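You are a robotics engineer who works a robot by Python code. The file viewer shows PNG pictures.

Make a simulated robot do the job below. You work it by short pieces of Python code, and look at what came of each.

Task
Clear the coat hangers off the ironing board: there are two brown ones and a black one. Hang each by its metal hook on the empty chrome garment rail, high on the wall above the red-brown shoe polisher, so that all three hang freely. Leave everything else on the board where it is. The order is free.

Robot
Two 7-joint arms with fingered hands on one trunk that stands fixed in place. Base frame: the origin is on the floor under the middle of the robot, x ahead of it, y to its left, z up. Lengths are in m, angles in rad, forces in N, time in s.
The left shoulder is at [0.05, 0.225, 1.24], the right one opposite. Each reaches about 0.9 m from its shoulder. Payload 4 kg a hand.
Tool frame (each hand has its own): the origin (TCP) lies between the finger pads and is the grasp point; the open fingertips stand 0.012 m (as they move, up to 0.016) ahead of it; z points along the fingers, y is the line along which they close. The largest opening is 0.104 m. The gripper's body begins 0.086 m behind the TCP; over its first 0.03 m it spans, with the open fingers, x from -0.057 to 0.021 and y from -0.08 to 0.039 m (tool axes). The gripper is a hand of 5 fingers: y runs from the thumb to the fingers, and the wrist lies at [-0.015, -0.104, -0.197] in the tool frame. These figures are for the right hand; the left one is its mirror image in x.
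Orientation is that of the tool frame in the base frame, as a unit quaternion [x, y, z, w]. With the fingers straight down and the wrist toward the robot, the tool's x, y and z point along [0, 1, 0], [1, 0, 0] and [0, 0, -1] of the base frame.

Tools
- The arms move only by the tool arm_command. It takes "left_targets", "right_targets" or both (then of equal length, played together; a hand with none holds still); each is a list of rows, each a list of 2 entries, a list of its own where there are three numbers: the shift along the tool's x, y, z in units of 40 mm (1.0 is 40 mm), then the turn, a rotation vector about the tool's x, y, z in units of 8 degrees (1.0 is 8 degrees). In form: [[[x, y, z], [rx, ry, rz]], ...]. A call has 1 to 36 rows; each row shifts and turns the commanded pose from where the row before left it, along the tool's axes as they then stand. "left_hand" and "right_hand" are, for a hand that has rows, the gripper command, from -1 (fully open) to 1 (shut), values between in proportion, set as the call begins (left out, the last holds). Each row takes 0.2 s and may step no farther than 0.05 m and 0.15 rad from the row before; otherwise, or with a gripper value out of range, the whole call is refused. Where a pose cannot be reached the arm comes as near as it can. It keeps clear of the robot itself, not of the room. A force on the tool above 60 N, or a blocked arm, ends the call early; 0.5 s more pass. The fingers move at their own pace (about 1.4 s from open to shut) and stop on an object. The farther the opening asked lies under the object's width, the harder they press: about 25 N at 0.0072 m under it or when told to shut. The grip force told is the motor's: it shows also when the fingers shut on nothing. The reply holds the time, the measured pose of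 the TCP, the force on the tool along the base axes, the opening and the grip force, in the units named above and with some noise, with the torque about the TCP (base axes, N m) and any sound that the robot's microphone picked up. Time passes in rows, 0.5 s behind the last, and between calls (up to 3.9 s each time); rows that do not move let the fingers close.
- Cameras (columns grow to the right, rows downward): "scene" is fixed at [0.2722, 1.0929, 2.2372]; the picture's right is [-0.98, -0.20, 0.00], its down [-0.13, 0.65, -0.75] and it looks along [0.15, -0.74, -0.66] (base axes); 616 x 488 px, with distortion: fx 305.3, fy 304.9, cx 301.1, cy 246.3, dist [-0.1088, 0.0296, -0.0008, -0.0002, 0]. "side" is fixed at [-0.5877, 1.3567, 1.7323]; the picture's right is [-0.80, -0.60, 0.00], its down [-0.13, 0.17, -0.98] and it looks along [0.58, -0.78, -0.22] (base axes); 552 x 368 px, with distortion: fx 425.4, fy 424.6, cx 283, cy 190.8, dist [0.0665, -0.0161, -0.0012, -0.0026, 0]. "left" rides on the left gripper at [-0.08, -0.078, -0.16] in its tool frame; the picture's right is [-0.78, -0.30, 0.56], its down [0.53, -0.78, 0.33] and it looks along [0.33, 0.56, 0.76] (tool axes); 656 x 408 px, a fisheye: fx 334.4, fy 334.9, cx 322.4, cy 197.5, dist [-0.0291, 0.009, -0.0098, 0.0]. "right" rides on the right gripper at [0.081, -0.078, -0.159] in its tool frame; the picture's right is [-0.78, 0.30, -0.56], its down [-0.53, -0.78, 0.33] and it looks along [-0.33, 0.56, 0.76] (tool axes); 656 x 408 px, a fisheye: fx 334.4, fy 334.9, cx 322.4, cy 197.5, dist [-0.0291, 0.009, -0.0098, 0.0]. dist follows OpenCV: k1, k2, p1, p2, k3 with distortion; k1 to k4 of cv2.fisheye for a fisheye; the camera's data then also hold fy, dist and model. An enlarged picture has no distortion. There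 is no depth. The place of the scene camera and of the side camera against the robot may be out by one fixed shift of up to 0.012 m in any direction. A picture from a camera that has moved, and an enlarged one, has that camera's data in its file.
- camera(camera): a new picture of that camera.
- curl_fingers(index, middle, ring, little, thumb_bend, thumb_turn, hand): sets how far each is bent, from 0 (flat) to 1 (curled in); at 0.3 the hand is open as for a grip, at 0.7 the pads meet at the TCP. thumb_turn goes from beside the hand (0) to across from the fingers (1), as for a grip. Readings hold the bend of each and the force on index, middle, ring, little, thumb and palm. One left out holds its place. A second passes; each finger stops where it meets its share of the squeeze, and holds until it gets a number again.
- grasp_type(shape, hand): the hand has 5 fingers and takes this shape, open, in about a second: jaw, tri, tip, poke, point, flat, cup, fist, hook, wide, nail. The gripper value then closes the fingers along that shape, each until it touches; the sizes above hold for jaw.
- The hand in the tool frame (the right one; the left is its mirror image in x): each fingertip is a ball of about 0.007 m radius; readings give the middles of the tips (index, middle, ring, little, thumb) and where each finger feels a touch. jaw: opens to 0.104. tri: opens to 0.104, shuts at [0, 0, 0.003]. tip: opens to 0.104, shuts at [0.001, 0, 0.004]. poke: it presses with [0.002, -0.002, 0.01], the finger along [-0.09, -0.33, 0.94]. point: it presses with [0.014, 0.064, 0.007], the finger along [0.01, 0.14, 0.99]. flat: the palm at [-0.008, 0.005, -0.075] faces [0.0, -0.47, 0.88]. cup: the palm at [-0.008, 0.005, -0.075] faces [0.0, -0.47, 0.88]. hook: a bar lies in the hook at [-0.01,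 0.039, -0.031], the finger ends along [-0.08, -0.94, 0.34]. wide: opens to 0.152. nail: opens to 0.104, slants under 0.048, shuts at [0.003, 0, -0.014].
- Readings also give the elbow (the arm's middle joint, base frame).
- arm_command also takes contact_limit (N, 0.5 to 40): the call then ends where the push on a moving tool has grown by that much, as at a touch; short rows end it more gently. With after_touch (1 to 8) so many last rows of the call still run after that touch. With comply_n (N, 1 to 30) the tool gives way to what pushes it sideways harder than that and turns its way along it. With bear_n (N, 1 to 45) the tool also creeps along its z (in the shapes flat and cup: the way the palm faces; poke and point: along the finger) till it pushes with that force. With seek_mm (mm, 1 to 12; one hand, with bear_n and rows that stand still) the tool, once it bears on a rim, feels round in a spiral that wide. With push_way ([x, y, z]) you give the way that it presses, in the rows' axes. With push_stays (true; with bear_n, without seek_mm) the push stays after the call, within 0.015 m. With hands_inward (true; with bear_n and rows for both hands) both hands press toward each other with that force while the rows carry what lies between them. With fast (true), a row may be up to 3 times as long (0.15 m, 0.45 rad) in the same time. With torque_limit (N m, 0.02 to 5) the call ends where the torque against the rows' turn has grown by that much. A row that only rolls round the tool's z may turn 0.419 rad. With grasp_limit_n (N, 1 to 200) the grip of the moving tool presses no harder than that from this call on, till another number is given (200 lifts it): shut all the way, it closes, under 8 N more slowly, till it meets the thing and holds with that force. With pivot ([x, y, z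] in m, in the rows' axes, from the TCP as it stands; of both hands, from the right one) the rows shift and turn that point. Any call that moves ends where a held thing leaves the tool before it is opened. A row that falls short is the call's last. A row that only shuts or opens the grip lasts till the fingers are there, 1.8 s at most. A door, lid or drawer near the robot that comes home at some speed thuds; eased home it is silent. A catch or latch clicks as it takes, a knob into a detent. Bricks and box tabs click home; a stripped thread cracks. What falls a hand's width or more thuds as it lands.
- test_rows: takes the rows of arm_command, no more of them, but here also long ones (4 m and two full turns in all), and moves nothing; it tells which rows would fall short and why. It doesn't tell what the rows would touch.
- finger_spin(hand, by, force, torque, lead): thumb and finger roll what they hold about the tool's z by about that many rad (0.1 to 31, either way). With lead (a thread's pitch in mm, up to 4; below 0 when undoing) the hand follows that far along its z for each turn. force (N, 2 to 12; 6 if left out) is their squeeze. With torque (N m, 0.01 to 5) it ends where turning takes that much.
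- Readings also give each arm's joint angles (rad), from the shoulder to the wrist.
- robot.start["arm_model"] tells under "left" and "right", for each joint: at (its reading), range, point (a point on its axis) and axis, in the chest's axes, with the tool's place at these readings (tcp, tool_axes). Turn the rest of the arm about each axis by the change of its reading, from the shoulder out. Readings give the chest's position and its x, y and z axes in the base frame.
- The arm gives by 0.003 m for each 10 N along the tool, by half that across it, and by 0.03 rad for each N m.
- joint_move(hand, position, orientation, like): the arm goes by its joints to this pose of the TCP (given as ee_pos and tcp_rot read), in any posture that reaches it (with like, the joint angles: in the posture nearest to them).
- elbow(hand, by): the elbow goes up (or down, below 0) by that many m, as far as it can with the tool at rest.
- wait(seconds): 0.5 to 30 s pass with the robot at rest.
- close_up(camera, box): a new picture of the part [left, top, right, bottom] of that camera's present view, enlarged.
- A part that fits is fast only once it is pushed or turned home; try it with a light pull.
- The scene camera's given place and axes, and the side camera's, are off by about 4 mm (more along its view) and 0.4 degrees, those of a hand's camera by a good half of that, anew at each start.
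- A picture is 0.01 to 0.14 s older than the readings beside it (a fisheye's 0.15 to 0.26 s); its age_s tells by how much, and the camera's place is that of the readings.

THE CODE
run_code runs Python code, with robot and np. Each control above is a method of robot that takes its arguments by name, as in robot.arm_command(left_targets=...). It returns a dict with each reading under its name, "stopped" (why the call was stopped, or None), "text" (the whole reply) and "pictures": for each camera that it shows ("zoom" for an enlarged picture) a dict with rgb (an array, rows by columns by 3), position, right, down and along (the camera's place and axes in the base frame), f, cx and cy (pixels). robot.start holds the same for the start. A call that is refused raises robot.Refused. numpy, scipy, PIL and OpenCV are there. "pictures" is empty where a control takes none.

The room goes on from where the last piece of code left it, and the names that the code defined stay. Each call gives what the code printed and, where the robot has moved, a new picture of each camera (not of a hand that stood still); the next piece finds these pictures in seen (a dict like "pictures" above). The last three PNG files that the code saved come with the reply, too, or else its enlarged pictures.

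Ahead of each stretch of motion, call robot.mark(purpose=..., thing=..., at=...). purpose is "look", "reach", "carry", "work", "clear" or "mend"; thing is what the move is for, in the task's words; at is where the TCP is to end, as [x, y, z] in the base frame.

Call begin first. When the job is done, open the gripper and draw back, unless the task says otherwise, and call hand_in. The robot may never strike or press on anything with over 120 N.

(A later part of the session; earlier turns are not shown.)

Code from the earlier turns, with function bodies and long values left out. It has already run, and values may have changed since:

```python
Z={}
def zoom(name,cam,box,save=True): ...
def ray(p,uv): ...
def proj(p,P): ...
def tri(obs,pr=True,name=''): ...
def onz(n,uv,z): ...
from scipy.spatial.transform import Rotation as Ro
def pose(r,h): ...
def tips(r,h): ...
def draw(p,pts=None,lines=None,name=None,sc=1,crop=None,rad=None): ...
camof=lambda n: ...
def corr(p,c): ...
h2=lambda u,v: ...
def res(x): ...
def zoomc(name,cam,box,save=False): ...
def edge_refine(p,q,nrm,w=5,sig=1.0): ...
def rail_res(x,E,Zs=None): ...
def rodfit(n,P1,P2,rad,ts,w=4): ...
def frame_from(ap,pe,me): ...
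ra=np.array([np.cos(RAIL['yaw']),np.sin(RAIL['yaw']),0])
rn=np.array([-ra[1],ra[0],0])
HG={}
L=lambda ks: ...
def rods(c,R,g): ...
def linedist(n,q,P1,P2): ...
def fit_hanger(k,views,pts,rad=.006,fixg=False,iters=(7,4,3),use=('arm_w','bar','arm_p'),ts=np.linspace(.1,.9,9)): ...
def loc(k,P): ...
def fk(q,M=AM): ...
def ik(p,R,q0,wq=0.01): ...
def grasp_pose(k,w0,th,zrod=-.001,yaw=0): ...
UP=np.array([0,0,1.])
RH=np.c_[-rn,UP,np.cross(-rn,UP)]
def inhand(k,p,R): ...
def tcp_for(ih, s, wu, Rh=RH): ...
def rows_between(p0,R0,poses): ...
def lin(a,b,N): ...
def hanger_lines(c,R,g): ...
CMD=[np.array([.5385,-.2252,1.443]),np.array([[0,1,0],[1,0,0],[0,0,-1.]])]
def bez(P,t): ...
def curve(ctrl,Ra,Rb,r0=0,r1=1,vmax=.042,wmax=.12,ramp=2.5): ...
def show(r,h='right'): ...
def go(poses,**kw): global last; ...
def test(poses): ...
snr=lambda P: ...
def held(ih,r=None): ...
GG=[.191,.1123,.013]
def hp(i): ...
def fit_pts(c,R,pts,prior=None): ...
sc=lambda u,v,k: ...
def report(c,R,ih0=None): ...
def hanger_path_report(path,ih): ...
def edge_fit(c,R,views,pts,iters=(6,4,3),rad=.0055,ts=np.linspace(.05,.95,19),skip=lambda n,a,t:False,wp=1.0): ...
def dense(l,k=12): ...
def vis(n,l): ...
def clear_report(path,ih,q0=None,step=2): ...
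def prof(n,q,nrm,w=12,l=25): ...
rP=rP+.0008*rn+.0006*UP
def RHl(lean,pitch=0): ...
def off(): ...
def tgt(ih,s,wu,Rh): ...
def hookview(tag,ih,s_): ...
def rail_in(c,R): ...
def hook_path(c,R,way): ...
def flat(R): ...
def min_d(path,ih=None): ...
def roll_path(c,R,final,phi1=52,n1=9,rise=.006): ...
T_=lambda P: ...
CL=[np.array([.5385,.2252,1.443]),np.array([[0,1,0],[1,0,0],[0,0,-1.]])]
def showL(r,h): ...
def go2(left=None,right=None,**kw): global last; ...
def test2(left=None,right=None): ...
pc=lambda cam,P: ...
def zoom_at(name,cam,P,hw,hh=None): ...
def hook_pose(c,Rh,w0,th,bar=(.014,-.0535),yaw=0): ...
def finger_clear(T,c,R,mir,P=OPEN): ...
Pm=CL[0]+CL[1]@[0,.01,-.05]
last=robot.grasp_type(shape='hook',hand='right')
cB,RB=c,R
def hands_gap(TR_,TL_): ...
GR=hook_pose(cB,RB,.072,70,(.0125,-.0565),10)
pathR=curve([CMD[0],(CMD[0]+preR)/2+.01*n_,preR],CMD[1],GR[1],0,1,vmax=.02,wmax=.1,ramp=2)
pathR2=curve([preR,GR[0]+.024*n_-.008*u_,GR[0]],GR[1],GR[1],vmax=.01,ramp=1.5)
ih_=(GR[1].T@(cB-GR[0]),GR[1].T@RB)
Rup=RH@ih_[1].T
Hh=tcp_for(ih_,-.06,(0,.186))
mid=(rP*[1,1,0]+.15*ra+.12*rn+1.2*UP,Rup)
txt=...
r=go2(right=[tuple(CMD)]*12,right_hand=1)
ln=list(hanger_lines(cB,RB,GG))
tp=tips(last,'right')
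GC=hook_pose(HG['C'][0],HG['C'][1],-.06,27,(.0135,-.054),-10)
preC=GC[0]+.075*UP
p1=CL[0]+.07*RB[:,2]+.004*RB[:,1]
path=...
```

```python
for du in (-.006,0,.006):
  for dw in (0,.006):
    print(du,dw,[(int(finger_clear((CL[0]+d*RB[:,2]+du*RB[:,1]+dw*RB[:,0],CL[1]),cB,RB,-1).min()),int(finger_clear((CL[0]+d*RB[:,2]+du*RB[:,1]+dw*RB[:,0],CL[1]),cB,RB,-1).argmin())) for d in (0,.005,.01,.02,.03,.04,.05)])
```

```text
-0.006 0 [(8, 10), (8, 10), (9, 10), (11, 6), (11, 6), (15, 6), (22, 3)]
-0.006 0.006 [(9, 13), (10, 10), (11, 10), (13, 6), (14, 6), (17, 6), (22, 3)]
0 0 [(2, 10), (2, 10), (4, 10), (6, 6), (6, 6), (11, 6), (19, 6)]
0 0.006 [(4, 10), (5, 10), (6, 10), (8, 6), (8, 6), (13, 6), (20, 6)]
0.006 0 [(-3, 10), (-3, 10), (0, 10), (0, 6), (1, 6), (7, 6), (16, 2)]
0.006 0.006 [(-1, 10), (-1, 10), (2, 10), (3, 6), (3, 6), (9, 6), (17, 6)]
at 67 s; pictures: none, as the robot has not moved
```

```python
sh=-.005*RB[:,1]+.004*RB[:,0]; p0_=CL[0]+sh; p1=p0_+.05*RB[:,2]
path=[tuple(CL)]*3+[(CL[0]+sh*t,CL[1]) for t in(.33,.67,1)]+[(p0_+d*RB[:,2],CL[1]) for d in(.008,.026,.05)]
tail=curve([p1,p1+.05*RB[:,2],(p1+preC)/2+.09*UP,preC+.07*UP,preC],CL[1],GC[1],0.05,.95,vmax=.04,wmax=.1,ramp=2)
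path+=tail[1:]
print(len(path),[int(finger_clear(T,cB,RB,-1).min()) for T in path[5:16]],[int(finger_clear(T,*HG['C'][:2],-1).min()) for T in path[-10:]])
robot.mark(purpose='reach',thing='black coat hanger',at=preC.tolist())
r=go2(left=path,left_hand=-1); showL(r,'right')
zoom_at('s_c8','scene',Pm+.05*RB[:,0],48); zoom_at('d_c8','side',Pm+.05*RB[:,0],55); zoomc('r_c8','right',[0,0,400,300])
ln=list(hanger_lines(cB,RB,GG)); tp=tips(last,'right')
draw(Z['s_c8'],tp,ln,'a',sc=1.5,rad=.007);draw(Z['d_c8'],tp,ln,'b',sc=2,rad=.007)
```

```text
26 [8, 9, 11, 22, 37, 50, 65, 81, 98, 114, 133] [111, 109, 106, 102, 98, 91, 83, 70, 52, 43]
l ee_pos [0.5305, 0.4215, 1.0219]
l force [-0.4, 0.0, -0.1]
l ft_torque [-0.03, 0.01, 0.04]
l finger_gap 0.0401
l grasp_force 0.1
l bend [0.6, 0.53, 0.58, 0.67, 0.77, 0.13]
l finger forces [0.0, 0.0, 0.0, 0.1, 0.1, 0.0]
l fingertips [[-0.0077, 0.0331, -0.0165], [0.0102, 0.0372, -0.0102], [0.0276, 0.031, -0.0155], [0.0476, 0.0203, -0.0296], [-0.0482, 0.0498, -0.0424]]
l joint angles [1.529, 1.497, -1.81, 2.162, -2.854, 0.972, -1.415]
l elbow [0.0969, 0.5745, 1.2345]
t 72.9 stopped None err to cmd [ 19.4232 -73.7317  58.8396] [-3.0957  2.5297 -0.4061]
>> right_touch: [[0.0066, 0.0017, -0.0582], [-0.0105, 0.0006, -0.064], [-0.0265, 0.0102, -0.0625], [-0.0443, -0.0013, -0.072], -]
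r ee_pos [0.7172, -0.1135, 0.9918]
r force [0.1, -0.6, -0.1]
r ft_torque [0.0, -0.06, 0.0]
r finger_gap 0.0001
r grasp_force 24.6
r bend [1.0, 1.0, 1.0, 1.0, 0.82, 0.13]
r finger forces [4.2, 1.8, 1.6, 3.4, 0.0, 0.3]
r fingertips [[0.0082, -0.0005, -0.0648], [-0.0101, -0.0032, -0.0685], [-0.0275, -0.0047, -0.0745], [-0.044, -0.0063, -0.0715], [0.039, 0.052, -0.0441]]
r joint angles [0.805, 0.597, -0.813, 1.422, 1.293, -0.361, -0.384]
r elbow [0.2754, -0.4114, 1.0426]
t 72.9 stopped None err to cmd [-1.6652 -0.7161 -0.9455] [-0.0292  0.1631  0.1267]
>> right_touch: [[0.0066, 0.0017, -0.0582], [-0.0105, 0.0006, -0.064], [-0.0265, 0.0102, -0.0625], [-0.0443, -0.0013, -0.072], -]
at 73 s; pictures: scene, left, side, a.png, b.png
```

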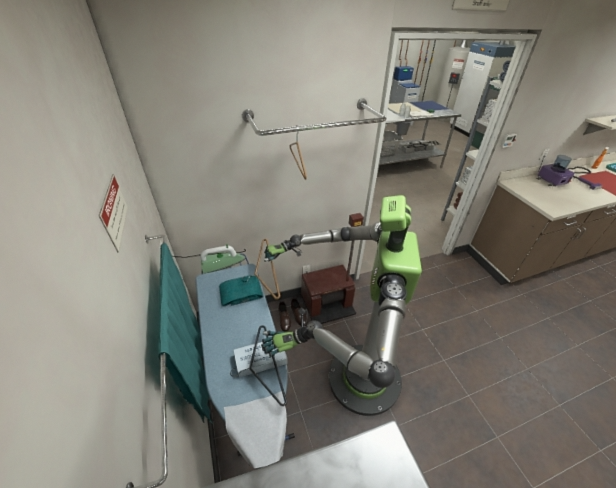

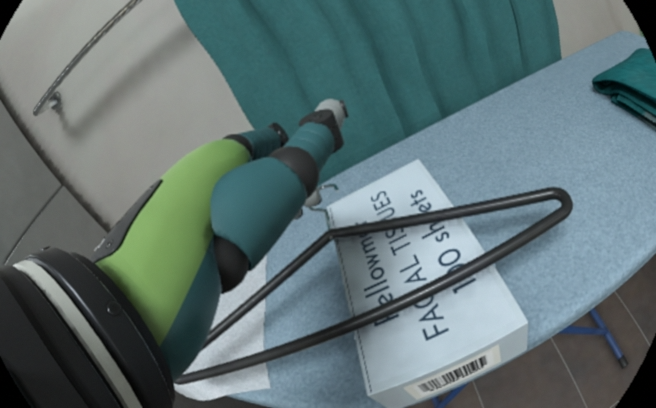

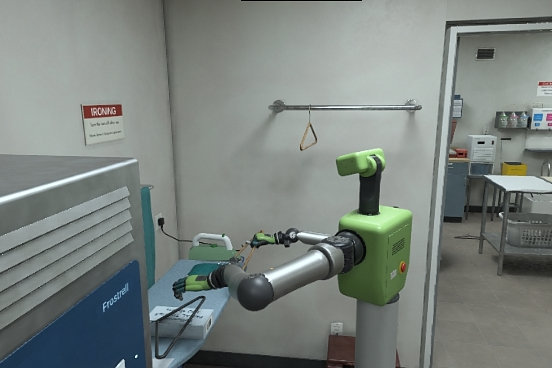

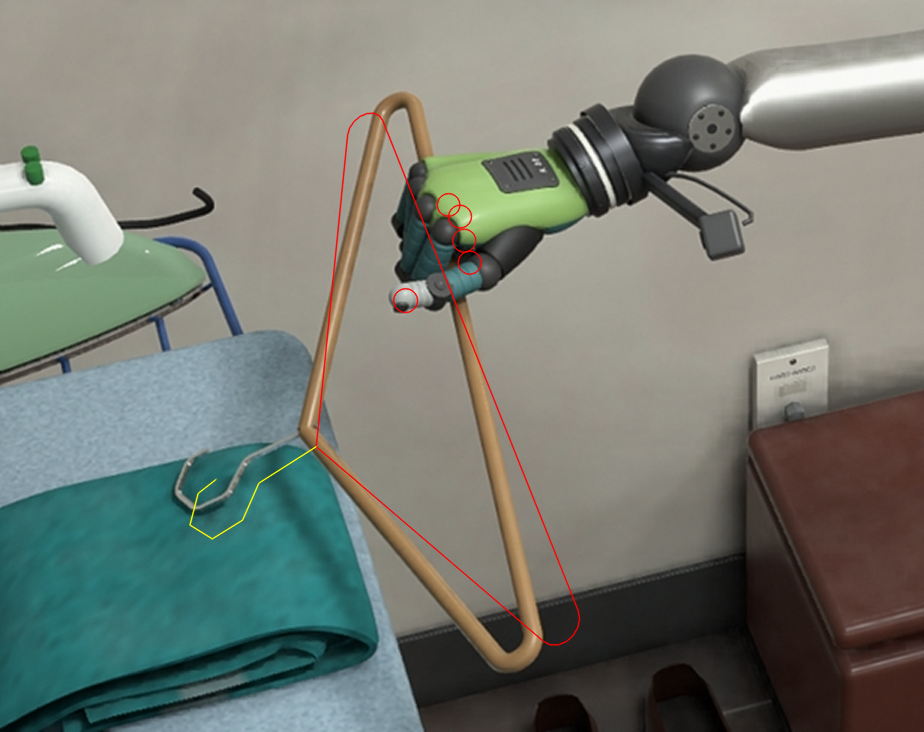

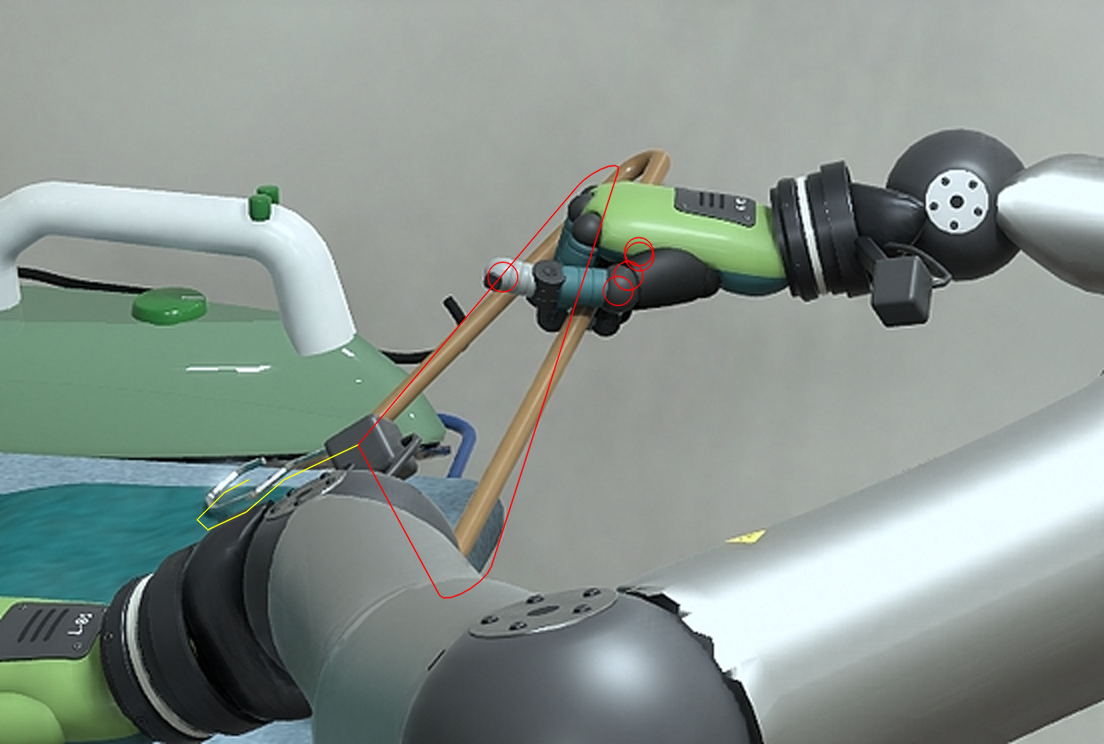

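```python
print([l for l in r['text'].split('\n') if l.startswith('left') and ('short' in l or 'reach' in l or 'limit' in l or 'allow' in l)])
t=robot.test_rows(left_targets=[[[0,0,0],[0,0,0]]])['text']; print(t); print(tips(last,'left'), CL[0]+np.array(last['left_fingertips'])@CL[1].T)
zoomc('r_c9','right',[0,20,370,280])
pts=[('s_c8',sc(308,431,1.5),0),('s_c8',sc(246,461,1.5),1),('s_c8',sc(208,452,1.5),6),('s_c8',sc(197,510,1.5),3),('s_c8',sc(401,99,1.5),'m'),('s_c8',sc(513,662,1.5),'p'),('d_c8',h2(263,461),6),('d_c8',h2(655,157),'m'),('d_c8',h2(209,500),4)]
c,R=fit_pts(cB,RB,pts); ihB2=report(c,R); print(ihB2[0],'\n',ihB2[1].T); print(snr(hanger_lines(c,R,GG)[1]))
ln=list(hanger_lines(c,R,GG)); draw(Z['r_c9'],None,[vis('r_c9',l) for l in ln],'a',sc=1.5)
```

```text
['left hand out of reach, approached as far as the arm can: row 23 (row 23: joint 5 at its end (1 is at the shoulder); short by 0.024 m and 0.017 rad)', "left joints allow a turn about the tool's z of: [0.698, -5.061]"]
every row is in reach
left fingertips at the last pose, as now bent (base frame): [[0.554, 0.43, 1.048], [0.552, 0.448, 1.041], [0.538, 0.461, 1.041], [0.516, 0.473, 1.046], [0.572, 0.4, 1.085]]
[[0.553  0.4293 1.0513]
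 [0.5517 0.4472 1.0439]
 [0.5373 0.4599 1.043 ]
 [0.5144 0.4727 1.0477]
 [0.5716 0.4002 1.0887]] [[0.5322 0.5015 0.9938]
 [0.5311 0.5198 0.9873]
 [0.5166 0.5324 0.9865]
 [0.4934 0.5449 0.9909]
 [0.5494 0.4706 1.0303]]
pt rms 0.78
bar middle snr [[0.3415 0.2735 1.029 ]] 
axes in (s,n,z): [[-0.086, -0.979, 0.187], [0.876, -0.164, -0.454], [0.475, 0.124, 0.871]] 
tcp in hanger [ 0.0566  0.0508 -0.0284]
[ 0.0704  0.0138 -0.0381] 
 [[-0.9521 -0.0706 -0.2977]
 [-0.3038  0.3329  0.8927]
 [ 0.0361  0.9403 -0.3384]]
[[0.4399 0.2551 0.978 ]
 [0.4762 0.2488 0.959 ]
 [0.4926 0.2627 0.9481]
 [0.5117 0.2591 0.9382]
 [0.5198 0.2402 0.9365]
 [0.5087 0.2253 0.9447]
 [0.4967 0.2258 0.9512]]
at 73 s; pictures: scene, side, a.png
```

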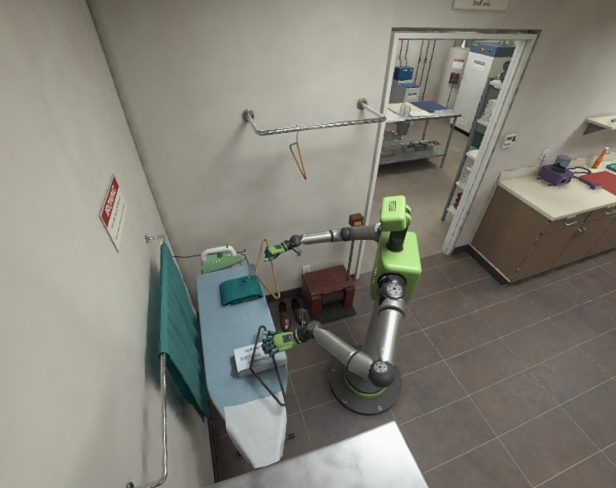

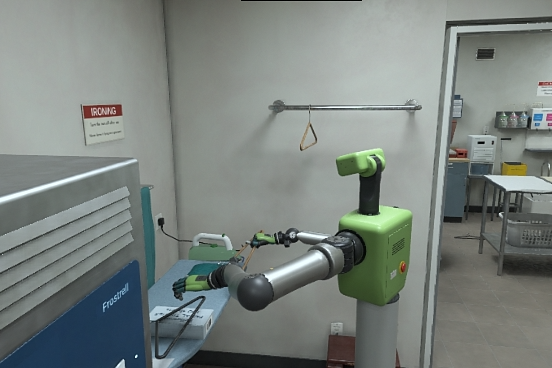

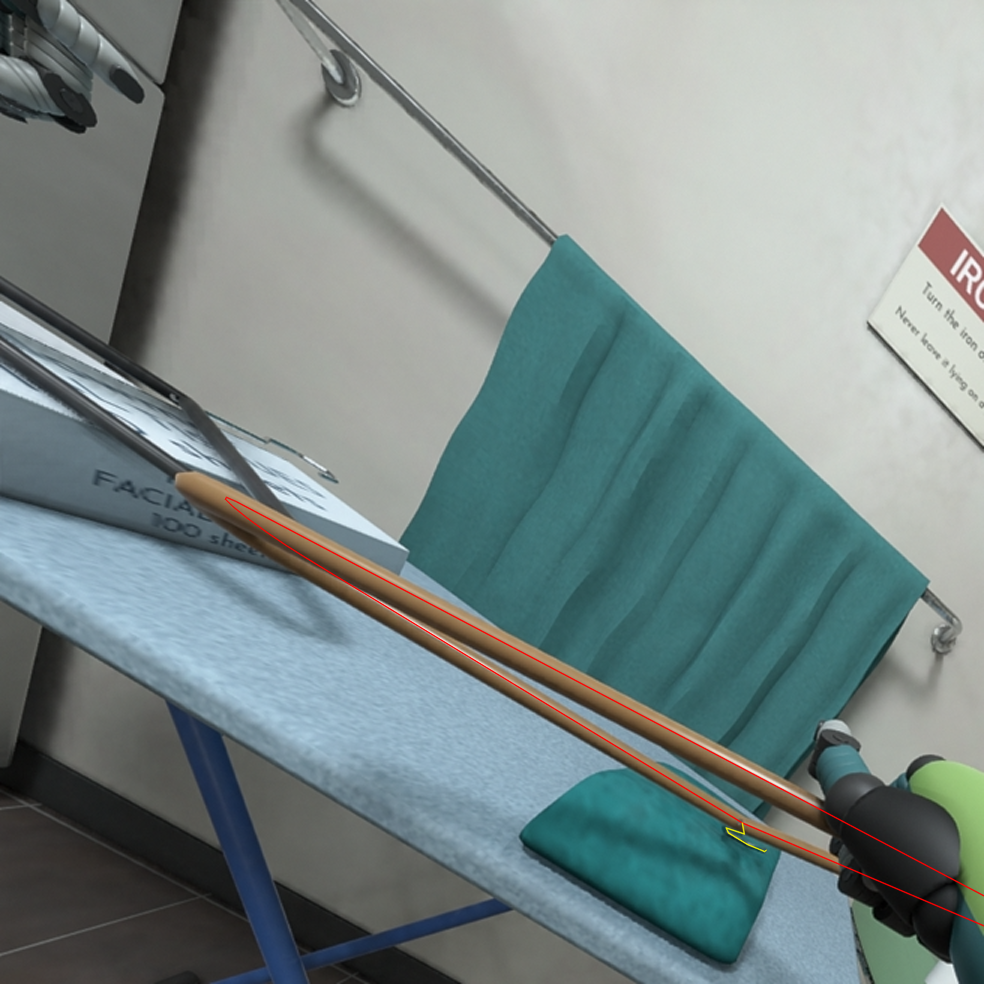

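```python
CL[0],CL[1]=pose(last,'left'); CL[0]=CL[0]+[.0008,.0006,-.003]
def seg_d(P,a,b): t=np.clip((P-a)@(b-a)/((b-a)@(b-a)),0,1); return np.linalg.norm(P-(a+t[:,None]*(b-a)),axis=1).min()
def carry_report(path,ih,step=2):
    q=np.array(last['right_joint angles']); md=min_d(path,ih)
    for i,(p,R) in enumerate(path):
        q,e=ik(p,R,q)
        if i%step and i<len(path)-1: continue
        J=fk(q)[2]; b,h=hanger_lines(p+R@ih[0],R@ih[1],GG); P=np.r_[dense(b),dense(h)]; Q=snr(P)
        print(i,'bar',snr(p+R@ih[0])[0].round(2),'hook',snr(h[4])[0].round(2),'wrist',snr(J[5])[0].round(2),'rail',np.hypot(Q[:,1],Q[:,2]-rP[2]).min().round(3),'hung',md[i],'arm',round(min(seg_d(P,J[1],J[3]),seg_d(P,J[3],J[5])),2),'q',q.round(1),round(e,3))
def carry_path(ih,s_,wu=(.062,.146),vmax=.036,wmax=.125,r1=.5):
    Hh=tcp_for(ih,s_,wu,RH); gp=np.array([0,.009,-.062])
    a=CMD[0]+CMD[1]@gp; e=Hh[0]+Hh[1]@gp
    ctrl=[a,a+.12*UP-.05*ra,e-.40*UP+.16*ra+.12*rn,e-.36*UP-.03*ra+.02*rn,e]
    path=curve(ctrl,CMD[1],Hh[1],-.04,r1,vmax=vmax,wmax=wmax,ramp=2.5)
    return [(p-R@gp,R) for p,R in path],Hh
path,Hh=carry_path(ihB2,-.08)
test(path); carry_report(path,ihB2); rows=rows_between(CMD[0],CMD[1],path); print(max(np.linalg.norm(x[0]) for x in rows)*.04,[round(float(np.linalg.norm(x[1])*8),1) for x in rows])
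```

```text
33 every row is in reach
0 bar [0.34 0.27 1.04] hook [0.52 0.24 0.95] wrist [0.16 0.16 1.07] rail 0.616 hung 0.427 arm 0.17 q [ 0.8  0.6 -0.8  1.4  1.4 -0.3 -0.5] 0.0
2 bar [0.33 0.27 1.06] hook [0.52 0.24 1.01] wrist [0.15 0.15 1.06] rail 0.592 hung 0.431 arm 0.17 q [ 0.7  0.5 -0.6  1.5  1.7 -0.3 -0.9] 0.0
4 bar [0.31 0.27 1.08] hook [0.51 0.24 1.08] wrist [0.14 0.14 1.04] rail 0.574 hung 0.407 arm 0.17 q [ 0.5  0.3 -0.2  1.4  2.  -0.5 -1.5] 0.0
6 bar [0.28 0.26 1.1 ] hook [0.48 0.24 1.15] wrist [0.13 0.13 1.02] rail 0.56 hung 0.386 arm 0.17 q [ 0.5  0.2 -0.   1.4  2.2 -0.8 -1.8] 0.0
8 bar [0.26 0.25 1.11] hook [0.44 0.24 1.21] wrist [0.14 0.12 0.99] rail 0.526 hung 0.359 arm 0.17 q [ 0.5  0.1  0.1  1.3  2.3 -1.  -2.1] 0.0
10 bar [0.24 0.24 1.12] hook [0.39 0.24 1.26] wrist [0.15 0.1  0.98] rail 0.48 hung 0.334 arm 0.17 q [ 0.6  0.   0.2  1.1  2.5 -1.3 -2.2] 0.0
12 bar [0.21 0.23 1.13] hook [0.32 0.23 1.3 ] wrist [0.17 0.09 0.97] rail 0.441 hung 0.273 arm 0.17 q [ 0.6  0.   0.3  1.   2.6 -1.5 -2.3] 0.0
14 bar [0.18 0.22 1.14] hook [0.25 0.22 1.33] wrist [0.18 0.08 0.98] rail 0.409 hung 0.2 arm 0.17 q [ 0.7  0.   0.3  0.9  2.7 -1.7 -2.3] 0.0
16 bar [0.14 0.2  1.15] hook [0.17 0.2  1.36] wrist [0.18 0.06 0.99] rail 0.382 hung 0.143 arm 0.16 q [ 0.8  0.   0.4  0.9  2.8 -1.9 -2.3] 0.0
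18 bar [0.09 0.18 1.17] hook [0.09 0.18 1.38] wrist [0.15 0.04 1.02] rail 0.352 hung 0.125 arm 0.16 q [ 0.8 -0.   0.6  1.   2.8 -1.9 -2.1] 0.0
20 bar [0.03 0.15 1.2 ] hook [0.03 0.15 1.41] wrist [0.09 0.01 1.05] rail 0.311 hung 0.126 arm 0.17 q [ 0.8 -0.   0.7  1.2  2.8 -1.8 -1.9] 0.0
22 bar [-0.02  0.12  1.25] hook [-0.02  0.12  1.45] wrist [ 0.04 -0.02  1.09] rail 0.26 hung 0.14 arm 0.17 q [ 0.8  0.   0.8  1.3  2.8 -1.6 -1.8] 0.0
24 bar [-0.05  0.1   1.3 ] hook [-0.05  0.1   1.51] wrist [ 0.01 -0.04  1.15] rail 0.2 hung 0.16 arm 0.17 q [ 0.9  0.1  0.8  1.4  2.8 -1.5 -1.7] 0.0
26 bar [-0.07  0.08  1.37] hook [-0.07  0.08  1.57] wrist [-0.01 -0.06  1.21] rail 0.136 hung 0.142 arm 0.17 q [ 1.   0.2  0.8  1.4  2.8 -1.3 -1.7] 0.0
28 bar [-0.08  0.07  1.44] hook [-0.08  0.07  1.64] wrist [-0.02 -0.07  1.28] rail 0.074 hung 0.123 arm 0.17 q [ 1.1  0.2  0.7  1.3  2.8 -1.2 -1.7] 0.0
30 bar [-0.08  0.06  1.51] hook [-0.08  0.06  1.71] wrist [-0.02 -0.07  1.35] rail 0.045 hung 0.124 arm 0.17 q [ 1.2  0.3  0.7  1.3  2.7 -1.2 -1.7] 0.0
32 bar [-0.08  0.06  1.54] hook [-0.08  0.06  1.74] wrist [-0.02 -0.08  1.38] rail 0.054 hung 0.12 arm 0.17 q [ 1.3  0.3  0.6  1.2  2.7 -1.1 -1.7] 0.0
0.03535905023839847 [2.9, 3.6, 6.7, 7.1, 7.2, 7.2, 7.3, 7.3, 7.2, 7.2, 7.2, 7.1, 7.0, 6.9, 6.8, 6.5, 6.0, 5.0, 2.0, 0.0, 0.0, 0.0, 0.0, 0.0, 0.0, 0.0, 0.0, 0.0, 0.0, 0.0, 0.0, 0.0, 0.0]
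at 73 s; pictures: scene, side
```

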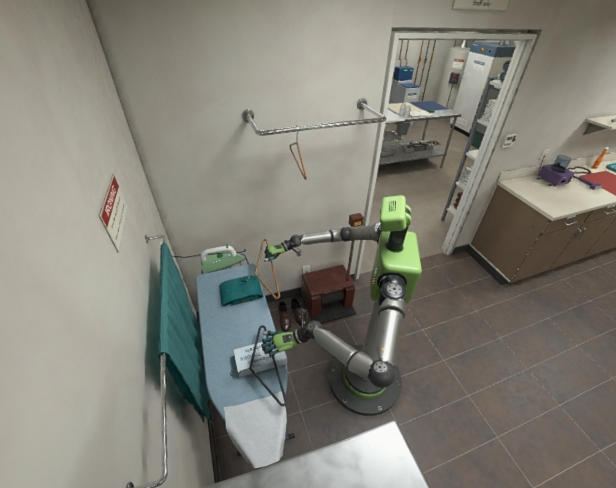

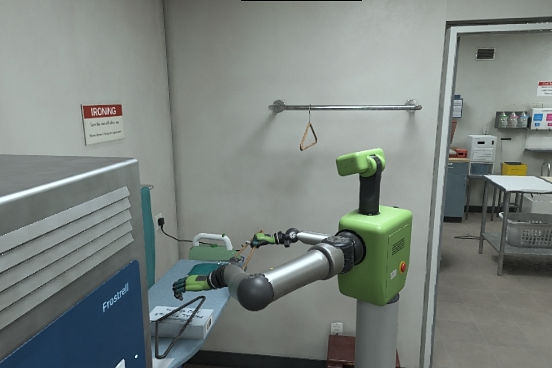

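```python
q0=np.array(last['right_joint angles'])
def sim_joint(T,like,ih,N=10):
    q1,e=ik(*T,np.array(like,float),.004); print('goal',q1.round(2),round(e,4))
    for t in np.linspace(0,1,N+1):
        q=q0+(q1-q0)*t; p,R,J,_=fk(q); b,h=hanger_lines(p+R@ih[0],R@ih[1],GG); P=np.r_[dense(b),dense(h)]; Q=snr(P)
        print(round(t,2),'bar',snr(p+R@ih[0])[0].round(2),'hook',snr(h[4])[0].round(3),'pend',snr(b[13])[0].round(2),'wrist',snr(J[5])[0].round(2),'elb',snr(J[3])[0].round(2),'hung',min_d([(p,R)],ih)[0],'g',((R@ih[1]).T@-UP).round(2))
    return q1
Rup=RH@ihB2[1].T
for cc in ([-.08,.10,1.27],):
    cpos=rP*[1,1,0]+cc[0]*ra+cc[1]*rn+cc[2]*UP; Tm=(cpos-Rup@ihB2[0],Rup)
    q1=sim_joint(Tm,[.6,.8,-.1,1.4,.2,1.4,.9],ihB2)
q2=sim_joint(Hh,[.9,.8,-.1,1.2,.3,1.2,.9],ihB2)
```

```text
goal [0.48 0.61 0.17 1.4  0.48 1.57 0.85] 0.0
0.0 bar [0.34 0.27 1.03] hook [0.521 0.24  0.937] pend [0.37 0.47 0.99] wrist [0.17 0.16 1.07] elb [-0.16  0.16  1.04] hung 0.424 g [-0.19  0.45 -0.87]
0.1 bar [0.35 0.23 1.09] hook [0.541 0.174 1.032] pend [0.42 0.42 1.07] wrist [0.16 0.14 1.08] elb [-0.17  0.16  1.04] hung 0.414 g [-0.06  0.28 -0.96]
0.2 bar [0.34 0.18 1.15] hook [0.533 0.109 1.13 ] pend [0.43 0.37 1.16] wrist [0.15 0.12 1.09] elb [-0.18  0.17  1.03] hung 0.375 g [ 0.09  0.09 -0.99]
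0.3 bar [0.32 0.14 1.2 ] hook [0.497 0.05  1.225] pend [0.41 0.31 1.25] wrist [0.13 0.1  1.1 ] elb [-0.18  0.17  1.03] hung 0.322 g [ 0.23 -0.11 -0.97]
0.4 bar [0.27 0.11 1.25] hook [0.437 0.003 1.313] pend [0.36 0.27 1.33] wrist [0.12 0.08 1.1 ] elb [-0.19  0.17  1.02] hung 0.27 g [ 0.36 -0.3  -0.88]
0.5 bar [0.22 0.08 1.29] hook [ 0.357 -0.026  1.387] pend [0.29 0.24 1.38] wrist [0.1  0.06 1.11] elb [-0.2   0.17  1.02] hung 0.195 g [ 0.44 -0.49 -0.76]
0.6 bar [0.15 0.07 1.31] hook [ 0.265 -0.036  1.445] pend [0.21 0.24 1.41] wrist [0.08 0.04 1.11] elb [-0.2   0.17  1.01] hung 0.115 g [ 0.46 -0.65 -0.6 ]
0.7 bar [0.09 0.07 1.32] hook [ 0.169 -0.026  1.484] pend [0.12 0.24 1.42] wrist [0.06 0.02 1.11] elb [-0.21  0.18  1.01] hung 0.067 g [ 0.43 -0.8  -0.43]
0.8 bar [0.02 0.07 1.32] hook [0.075 0.003 1.501] pend [0.04 0.26 1.4 ] wrist [ 0.03 -0.    1.11] elb [-0.22  0.18  1.  ] hung 0.024 g [ 0.33 -0.91 -0.26]
0.9 bar [-0.03  0.08  1.3 ] hook [-0.01   0.047  1.498] pend [-0.03  0.28  1.35] wrist [ 0.01 -0.02  1.11] elb [-0.23  0.18  1.  ] hung 0.111 g [ 0.19 -0.98 -0.11]
1.0 bar [-0.08  0.1   1.27] hook [-0.08   0.1    1.474] pend [-0.08  0.3   1.28] wrist [-0.02 -0.04  1.11] elb [-0.24  0.18  1.  ] hung 0.19 g [-0. -1. -0.]
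goal [1.14 0.72 0.01 1.21 0.46 1.16 0.93] 0.0
0.0 bar [0.34 0.27 1.03] hook [0.521 0.24  0.937] pend [0.37 0.47 0.99] wrist [0.17 0.16 1.07] elb [-0.16  0.16  1.04] hung 0.424 g [-0.19  0.45 -0.87]
0.1 bar [0.36 0.22 1.11] hook [0.547 0.161 1.053] pend [0.42 0.41 1.09] wrist [0.16 0.13 1.11] elb [-0.16  0.16  1.05] hung 0.389 g [-0.1   0.28 -0.96]
0.2 bar [0.36 0.16 1.19] hook [0.545 0.089 1.177] pend [0.44 0.35 1.2 ] wrist [0.16 0.1  1.14] elb [-0.16  0.15  1.06] hung 0.342 g [ 0.02  0.09 -1.  ]
0.3 bar [0.33 0.12 1.28] hook [0.514 0.03  1.301] pend [0.43 0.3  1.31] wrist [0.15 0.07 1.18] elb [-0.16  0.14  1.08] hung 0.27 g [ 0.15 -0.11 -0.98]
0.4 bar [0.29 0.08 1.35] hook [ 0.458 -0.013  1.418] pend [0.39 0.26 1.41] wrist [0.13 0.05 1.21] elb [-0.16  0.14  1.09] hung 0.194 g [ 0.27 -0.31 -0.91]
0.5 bar [0.24 0.06 1.42] hook [ 0.382 -0.039  1.523] pend [0.32 0.23 1.5 ] wrist [0.11 0.02 1.25] elb [-0.16  0.13  1.1 ] hung 0.119 g [ 0.35 -0.5  -0.79]
0.6 bar [0.17 0.05 1.47] hook [ 0.291 -0.047  1.61 ] pend [0.23 0.22 1.56] wrist [ 0.09 -0.    1.28] elb [-0.16  0.13  1.11] hung 0.048 g [ 0.38 -0.67 -0.64]
0.7 bar [0.11 0.04 1.51] hook [ 0.193 -0.038  1.676] pend [0.15 0.22 1.59] wrist [ 0.07 -0.02  1.31] elb [-0.16  0.12  1.12] hung 0.01 g [ 0.35 -0.81 -0.46]
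0.8 bar [0.04 0.04 1.53] hook [ 0.095 -0.015  1.719] pend [0.06 0.24 1.6 ] wrist [ 0.04 -0.04  1.33] elb [-0.16  0.12  1.13] hung 0.01 g [ 0.28 -0.92 -0.29]
0.9 bar [-0.02  0.05  1.54] hook [0.002 0.02  1.739] pend [-0.02  0.25  1.58] wrist [ 0.01 -0.06  1.36] elb [-0.16  0.11  1.14] hung 0.063 g [ 0.15 -0.98 -0.13]
1.0 bar [-0.08  0.06  1.54] hook [-0.08   0.062  1.739] pend [-0.08  0.27  1.55] wrist [-0.02 -0.08  1.38] elb [-0.17  0.11  1.15] hung 0.12 g [-0. -1. -0.]
at 73 s; pictures: none, as the robot has not moved
```

```python
for cc,lean in (([.02,.14,1.15],12),([-.03,.13,1.16],5)):
    Rm=RHl(lean)@ihB2[1].T; cpos=rP*[1,1,0]+cc[0]*ra+cc[1]*rn+cc[2]*UP; Tm=(cpos-Rm@ihB2[0],Rm)
    q1=sim_joint(Tm,[.5,.7,-.2,1.2,.3,1.5,.9],ihB2,8)
```

```text
goal [ 0.48  0.53 -0.11  1.16  0.34  1.75  0.73] 0.0
0.0 bar [0.34 0.27 1.03] hook [0.521 0.24  0.937] pend [0.37 0.47 0.99] wrist [0.17 0.16 1.07] elb [-0.16  0.16  1.04] hung 0.424 g [-0.19  0.45 -0.87]
0.12 bar [0.36 0.22 1.08] hook [0.546 0.158 1.031] pend [0.43 0.41 1.07] wrist [0.16 0.14 1.07] elb [-0.17  0.17  1.03] hung 0.428 g [-0.06  0.24 -0.97]
0.25 bar [0.35 0.17 1.13] hook [0.532 0.085 1.129] pend [0.44 0.35 1.15] wrist [0.15 0.12 1.06] elb [-0.17  0.17  1.03] hung 0.389 g [ 0.09  0.02 -1.  ]
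0.38 bar [0.31 0.13 1.18] hook [0.484 0.031 1.22 ] pend [0.41 0.3  1.23] wrist [0.14 0.1  1.05] elb [-0.18  0.18  1.02] hung 0.344 g [ 0.24 -0.22 -0.95]
0.5 bar [0.26 0.11 1.21] hook [0.411 0.003 1.297] pend [0.35 0.28 1.28] wrist [0.13 0.08 1.04] elb [-0.19  0.18  1.01] hung 0.3 g [ 0.33 -0.44 -0.83]
0.62 bar [0.2  0.1  1.22] hook [0.323 0.004 1.352] pend [0.27 0.27 1.3 ] wrist [0.11 0.06 1.03] elb [-0.19  0.19  1.  ] hung 0.24 g [ 0.36 -0.64 -0.68]
0.75 bar [0.14 0.11 1.22] hook [0.23  0.031 1.38 ] pend [0.18 0.29 1.29] wrist [0.09 0.04 1.02] elb [-0.2   0.19  0.99] hung 0.17 g [ 0.31 -0.81 -0.5 ]
0.88 bar [0.08 0.12 1.19] hook [0.142 0.08  1.38 ] pend [0.1  0.32 1.24] wrist [0.07 0.02 1.  ] elb [-0.21  0.2   0.99] hung 0.119 g [ 0.19 -0.92 -0.33]
1.0 bar [0.02 0.14 1.15] hook [0.062 0.14  1.349] pend [0.02 0.34 1.16] wrist [0.05 0.   0.99] elb [-0.22  0.2   0.98] hung 0.157 g [ 0.   -0.98 -0.21]
goal [ 0.42  0.55 -0.02  1.24  0.42  1.8   0.76] 0.0
0.0 bar [0.34 0.27 1.03] hook [0.521 0.24  0.937] pend [0.37 0.47 0.99] wrist [0.17 0.16 1.07] elb [-0.16  0.16  1.04] hung 0.424 g [-0.19  0.45 -0.87]
0.12 bar [0.36 0.22 1.09] hook [0.544 0.158 1.038] pend [0.43 0.41 1.08] wrist [0.16 0.14 1.07] elb [-0.17  0.17  1.03] hung 0.426 g [-0.04  0.24 -0.97]
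0.25 bar [0.34 0.17 1.14] hook [0.524 0.081 1.142] pend [0.44 0.34 1.17] wrist [0.14 0.11 1.06] elb [-0.18  0.17  1.02] hung 0.379 g [ 0.13  0.   -0.99]
0.38 bar [0.3  0.12 1.19] hook [0.467 0.022 1.238] pend [0.4  0.29 1.25] wrist [0.13 0.09 1.06] elb [-0.19  0.18  1.02] hung 0.329 g [ 0.29 -0.24 -0.93]
0.5 bar [0.24 0.1  1.22] hook [ 0.381 -0.011  1.318] pend [0.32 0.26 1.31] wrist [0.11 0.07 1.05] elb [-0.2   0.18  1.01] hung 0.271 g [ 0.39 -0.47 -0.79]
0.62 bar [0.17 0.09 1.24] hook [ 0.279 -0.013  1.374] pend [0.23 0.26 1.33] wrist [0.09 0.05 1.04] elb [-0.21  0.19  1.  ] hung 0.194 g [ 0.42 -0.67 -0.61]
0.75 bar [0.1  0.09 1.23] hook [0.173 0.014 1.402] pend [0.13 0.28 1.32] wrist [0.07 0.03 1.03] elb [-0.22  0.19  0.99] hung 0.118 g [ 0.36 -0.84 -0.41]
0.88 bar [0.03 0.11 1.2 ] hook [0.073 0.065 1.398] pend [0.05 0.31 1.26] wrist [0.04 0.01 1.01] elb [-0.23  0.2   0.98] hung 0.103 g [ 0.21 -0.95 -0.23]
1.0 bar [-0.03  0.13  1.16] hook [-0.012  0.13   1.363] pend [-0.03  0.33  1.17] wrist [ 0.02 -0.01  1.  ] elb [-0.24  0.2   0.98] hung 0.185 g [-0.   -1.   -0.09]
at 73 s; pictures: none, as the robot has not moved
```

```python
Rm=RHl(10)@ihB2[1].T; cpos=rP*[1,1,0]+.015*ra+.14*rn+1.15*UP; Tm=(cpos-Rm@ihB2[0],Rm)
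q1,e=ik(*Tm,np.array([.48,.55,-.1,1.18,.35,1.75,.73]),.004)
robot.mark(purpose='carry',thing='second brown coat hanger',at=Hh[0].tolist())
last=robot.joint_move(hand='right',position=Tm[0].tolist(),orientation=Ro.from_matrix(Tm[1]).as_quat().tolist(),like=q1.tolist())
CMD[0],CMD[1]=Tm; showL(last,'right'); print(q1)
cc=Tm[0]+Tm[1]@ihB2[0]+.07*UP
zoom_at('s_c9','scene',cc,52); zoom_at('d_c9','side',cc,62); zoomc('r_c10','right',[0,0,400,300])
ln=list(hanger_lines(*held(ihB2)))
draw(Z['s_c9'],None,ln,'a',sc=1.5);draw(Z['d_c9'],None,ln,'b',sc=2);draw(Z['r_c10'],None,[vis('r_c10',l) for l in ln],'c',sc=1.5)
```

```text
Traceback (most recent call last):
  File "code59", line 5, in <module>
    last=robot.joint_move(hand='right',position=Tm[0].tolist(),orientation=Ro.from_matrix(Tm[1]).as_quat().tolist(),like=q1.tolist())
Refused: it found no way there; nothing moved
at 73 s; pictures: scene, side
```

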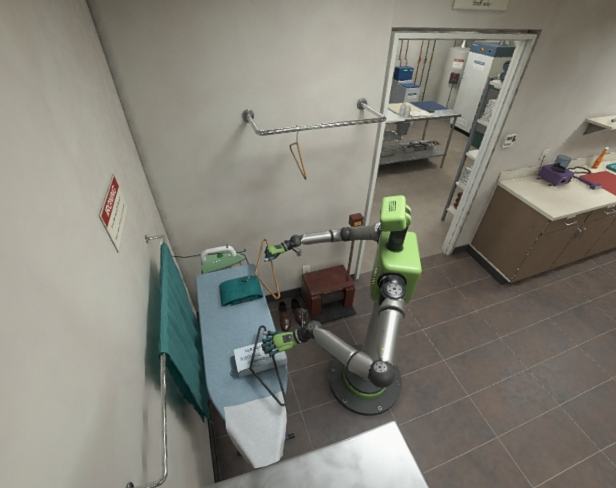

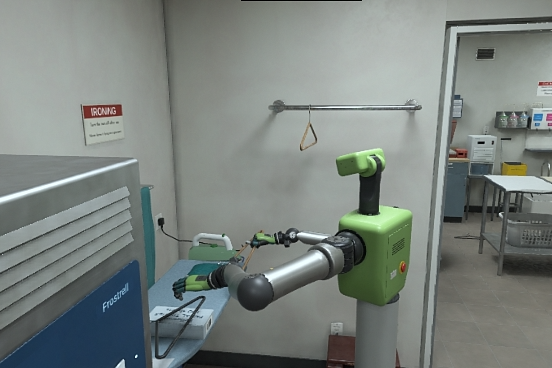

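```python
def sim_ok(T,like,ih):
    q1,e=ik(*T,np.array(like,float),.004); ds=[];zs=[]
    for t in np.linspace(0,1,15):
        p,R,J,_=fk(q0+(q1-q0)*t); ds.append(min_d([(p,R)],ih)[0]); b,h=hanger_lines(p+R@ih[0],R@ih[1],GG); Q=snr(np.r_[b,h]); m=(Q[:,0]>.47)&(Q[:,1]<.09); zs.append(Q[m,2].min() if m.any() else 9)
    return q1,e,min(ds),min(zs)
done=False
for cc,lean in (([.03,.13,1.19],20),([.10,.14,1.18],35),([.15,.15,1.17],45),([.2,.16,1.16],60)):
    Rm=RHl(lean)@ihB2[1].T; cpos=rP*[1,1,0]+cc[0]*ra+cc[1]*rn+cc[2]*UP; Tm=(cpos-Rm@ihB2[0],Rm)
    q1,e,dh,zi=sim_ok(Tm,[.6,.7,-.35,1.3,.35,1.2,.8],ihB2); print(cc,lean,q1.round(2),round(e,4),'hung',dh,'z over iron',round(zi,3))
    if dh<.08 or zi<1.06: continue
    try:
        last=robot.joint_move(hand='right',position=Tm[0].tolist(),orientation=Ro.from_matrix(Tm[1]).as_quat().tolist(),like=q1.tolist()); done=True; break
    except robot.Refused as ex: print('refused',ex)
if done:
    CMD[0],CMD[1]=Tm; showL(last,'right')
    cc=Tm[0]+Tm[1]@ihB2[0]+.07*UP
    zoom_at('s_c9','scene',cc,52); zoom_at('d_c9','side',cc,62); zoomc('r_c10','right',[0,0,400,300])
    ln=list(hanger_lines(*held(ihB2)))
    draw(Z['s_c9'],None,ln,'a',sc=1.5);draw(Z['d_c9'],None,ln,'b',sc=2);draw(Z['r_c10'],None,[vis('r_c10',l) for l in ln],'c',sc=1.5)
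```

```text
[0.03, 0.13, 1.19] 20 [ 0.49  0.65 -0.19  1.24  0.41  1.58  0.7 ] 0.0 hung 0.108 z over iron 1.136
r ee_pos [0.5247, -0.3719, 1.227]
r force [0.2, 0.1, -0.1]
r ft_torque [0.0, -0.01, 0.0]
r finger_gap 0.0001
r grasp_force 25.0
r bend [1.0, 1.0, 1.0, 1.0, 0.82, 0.13]
r finger forces [3.3, 1.6, 0.7, 4.7, 0.1, 0.5]
r fingertips [[0.0082, -0.0005, -0.0648], [-0.0101, -0.0032, -0.0685], [-0.0275, -0.0047, -0.0745], [-0.0443, -0.0057, -0.0736], [0.039, 0.052, -0.0441]]
r joint angles [0.49, 0.648, -0.194, 1.243, 0.403, 1.58, 0.703]
r elbow [0.2007, -0.4308, 1.0012]
t 76.5 stopped None err to cmd [-0.1479  0.1608 -1.0315] [-0.2058 -0.0619  0.0619]
>> right_touch: [[0.0076, 0.0018, -0.0576], [-0.0111, 0.0014, -0.0642], [-0.0279, 0.0107, -0.0641], [-0.0458, 0.0094, -0.0698], -]
at 77 s; pictures: scene, right, side, a.png, b.png, c.png
```

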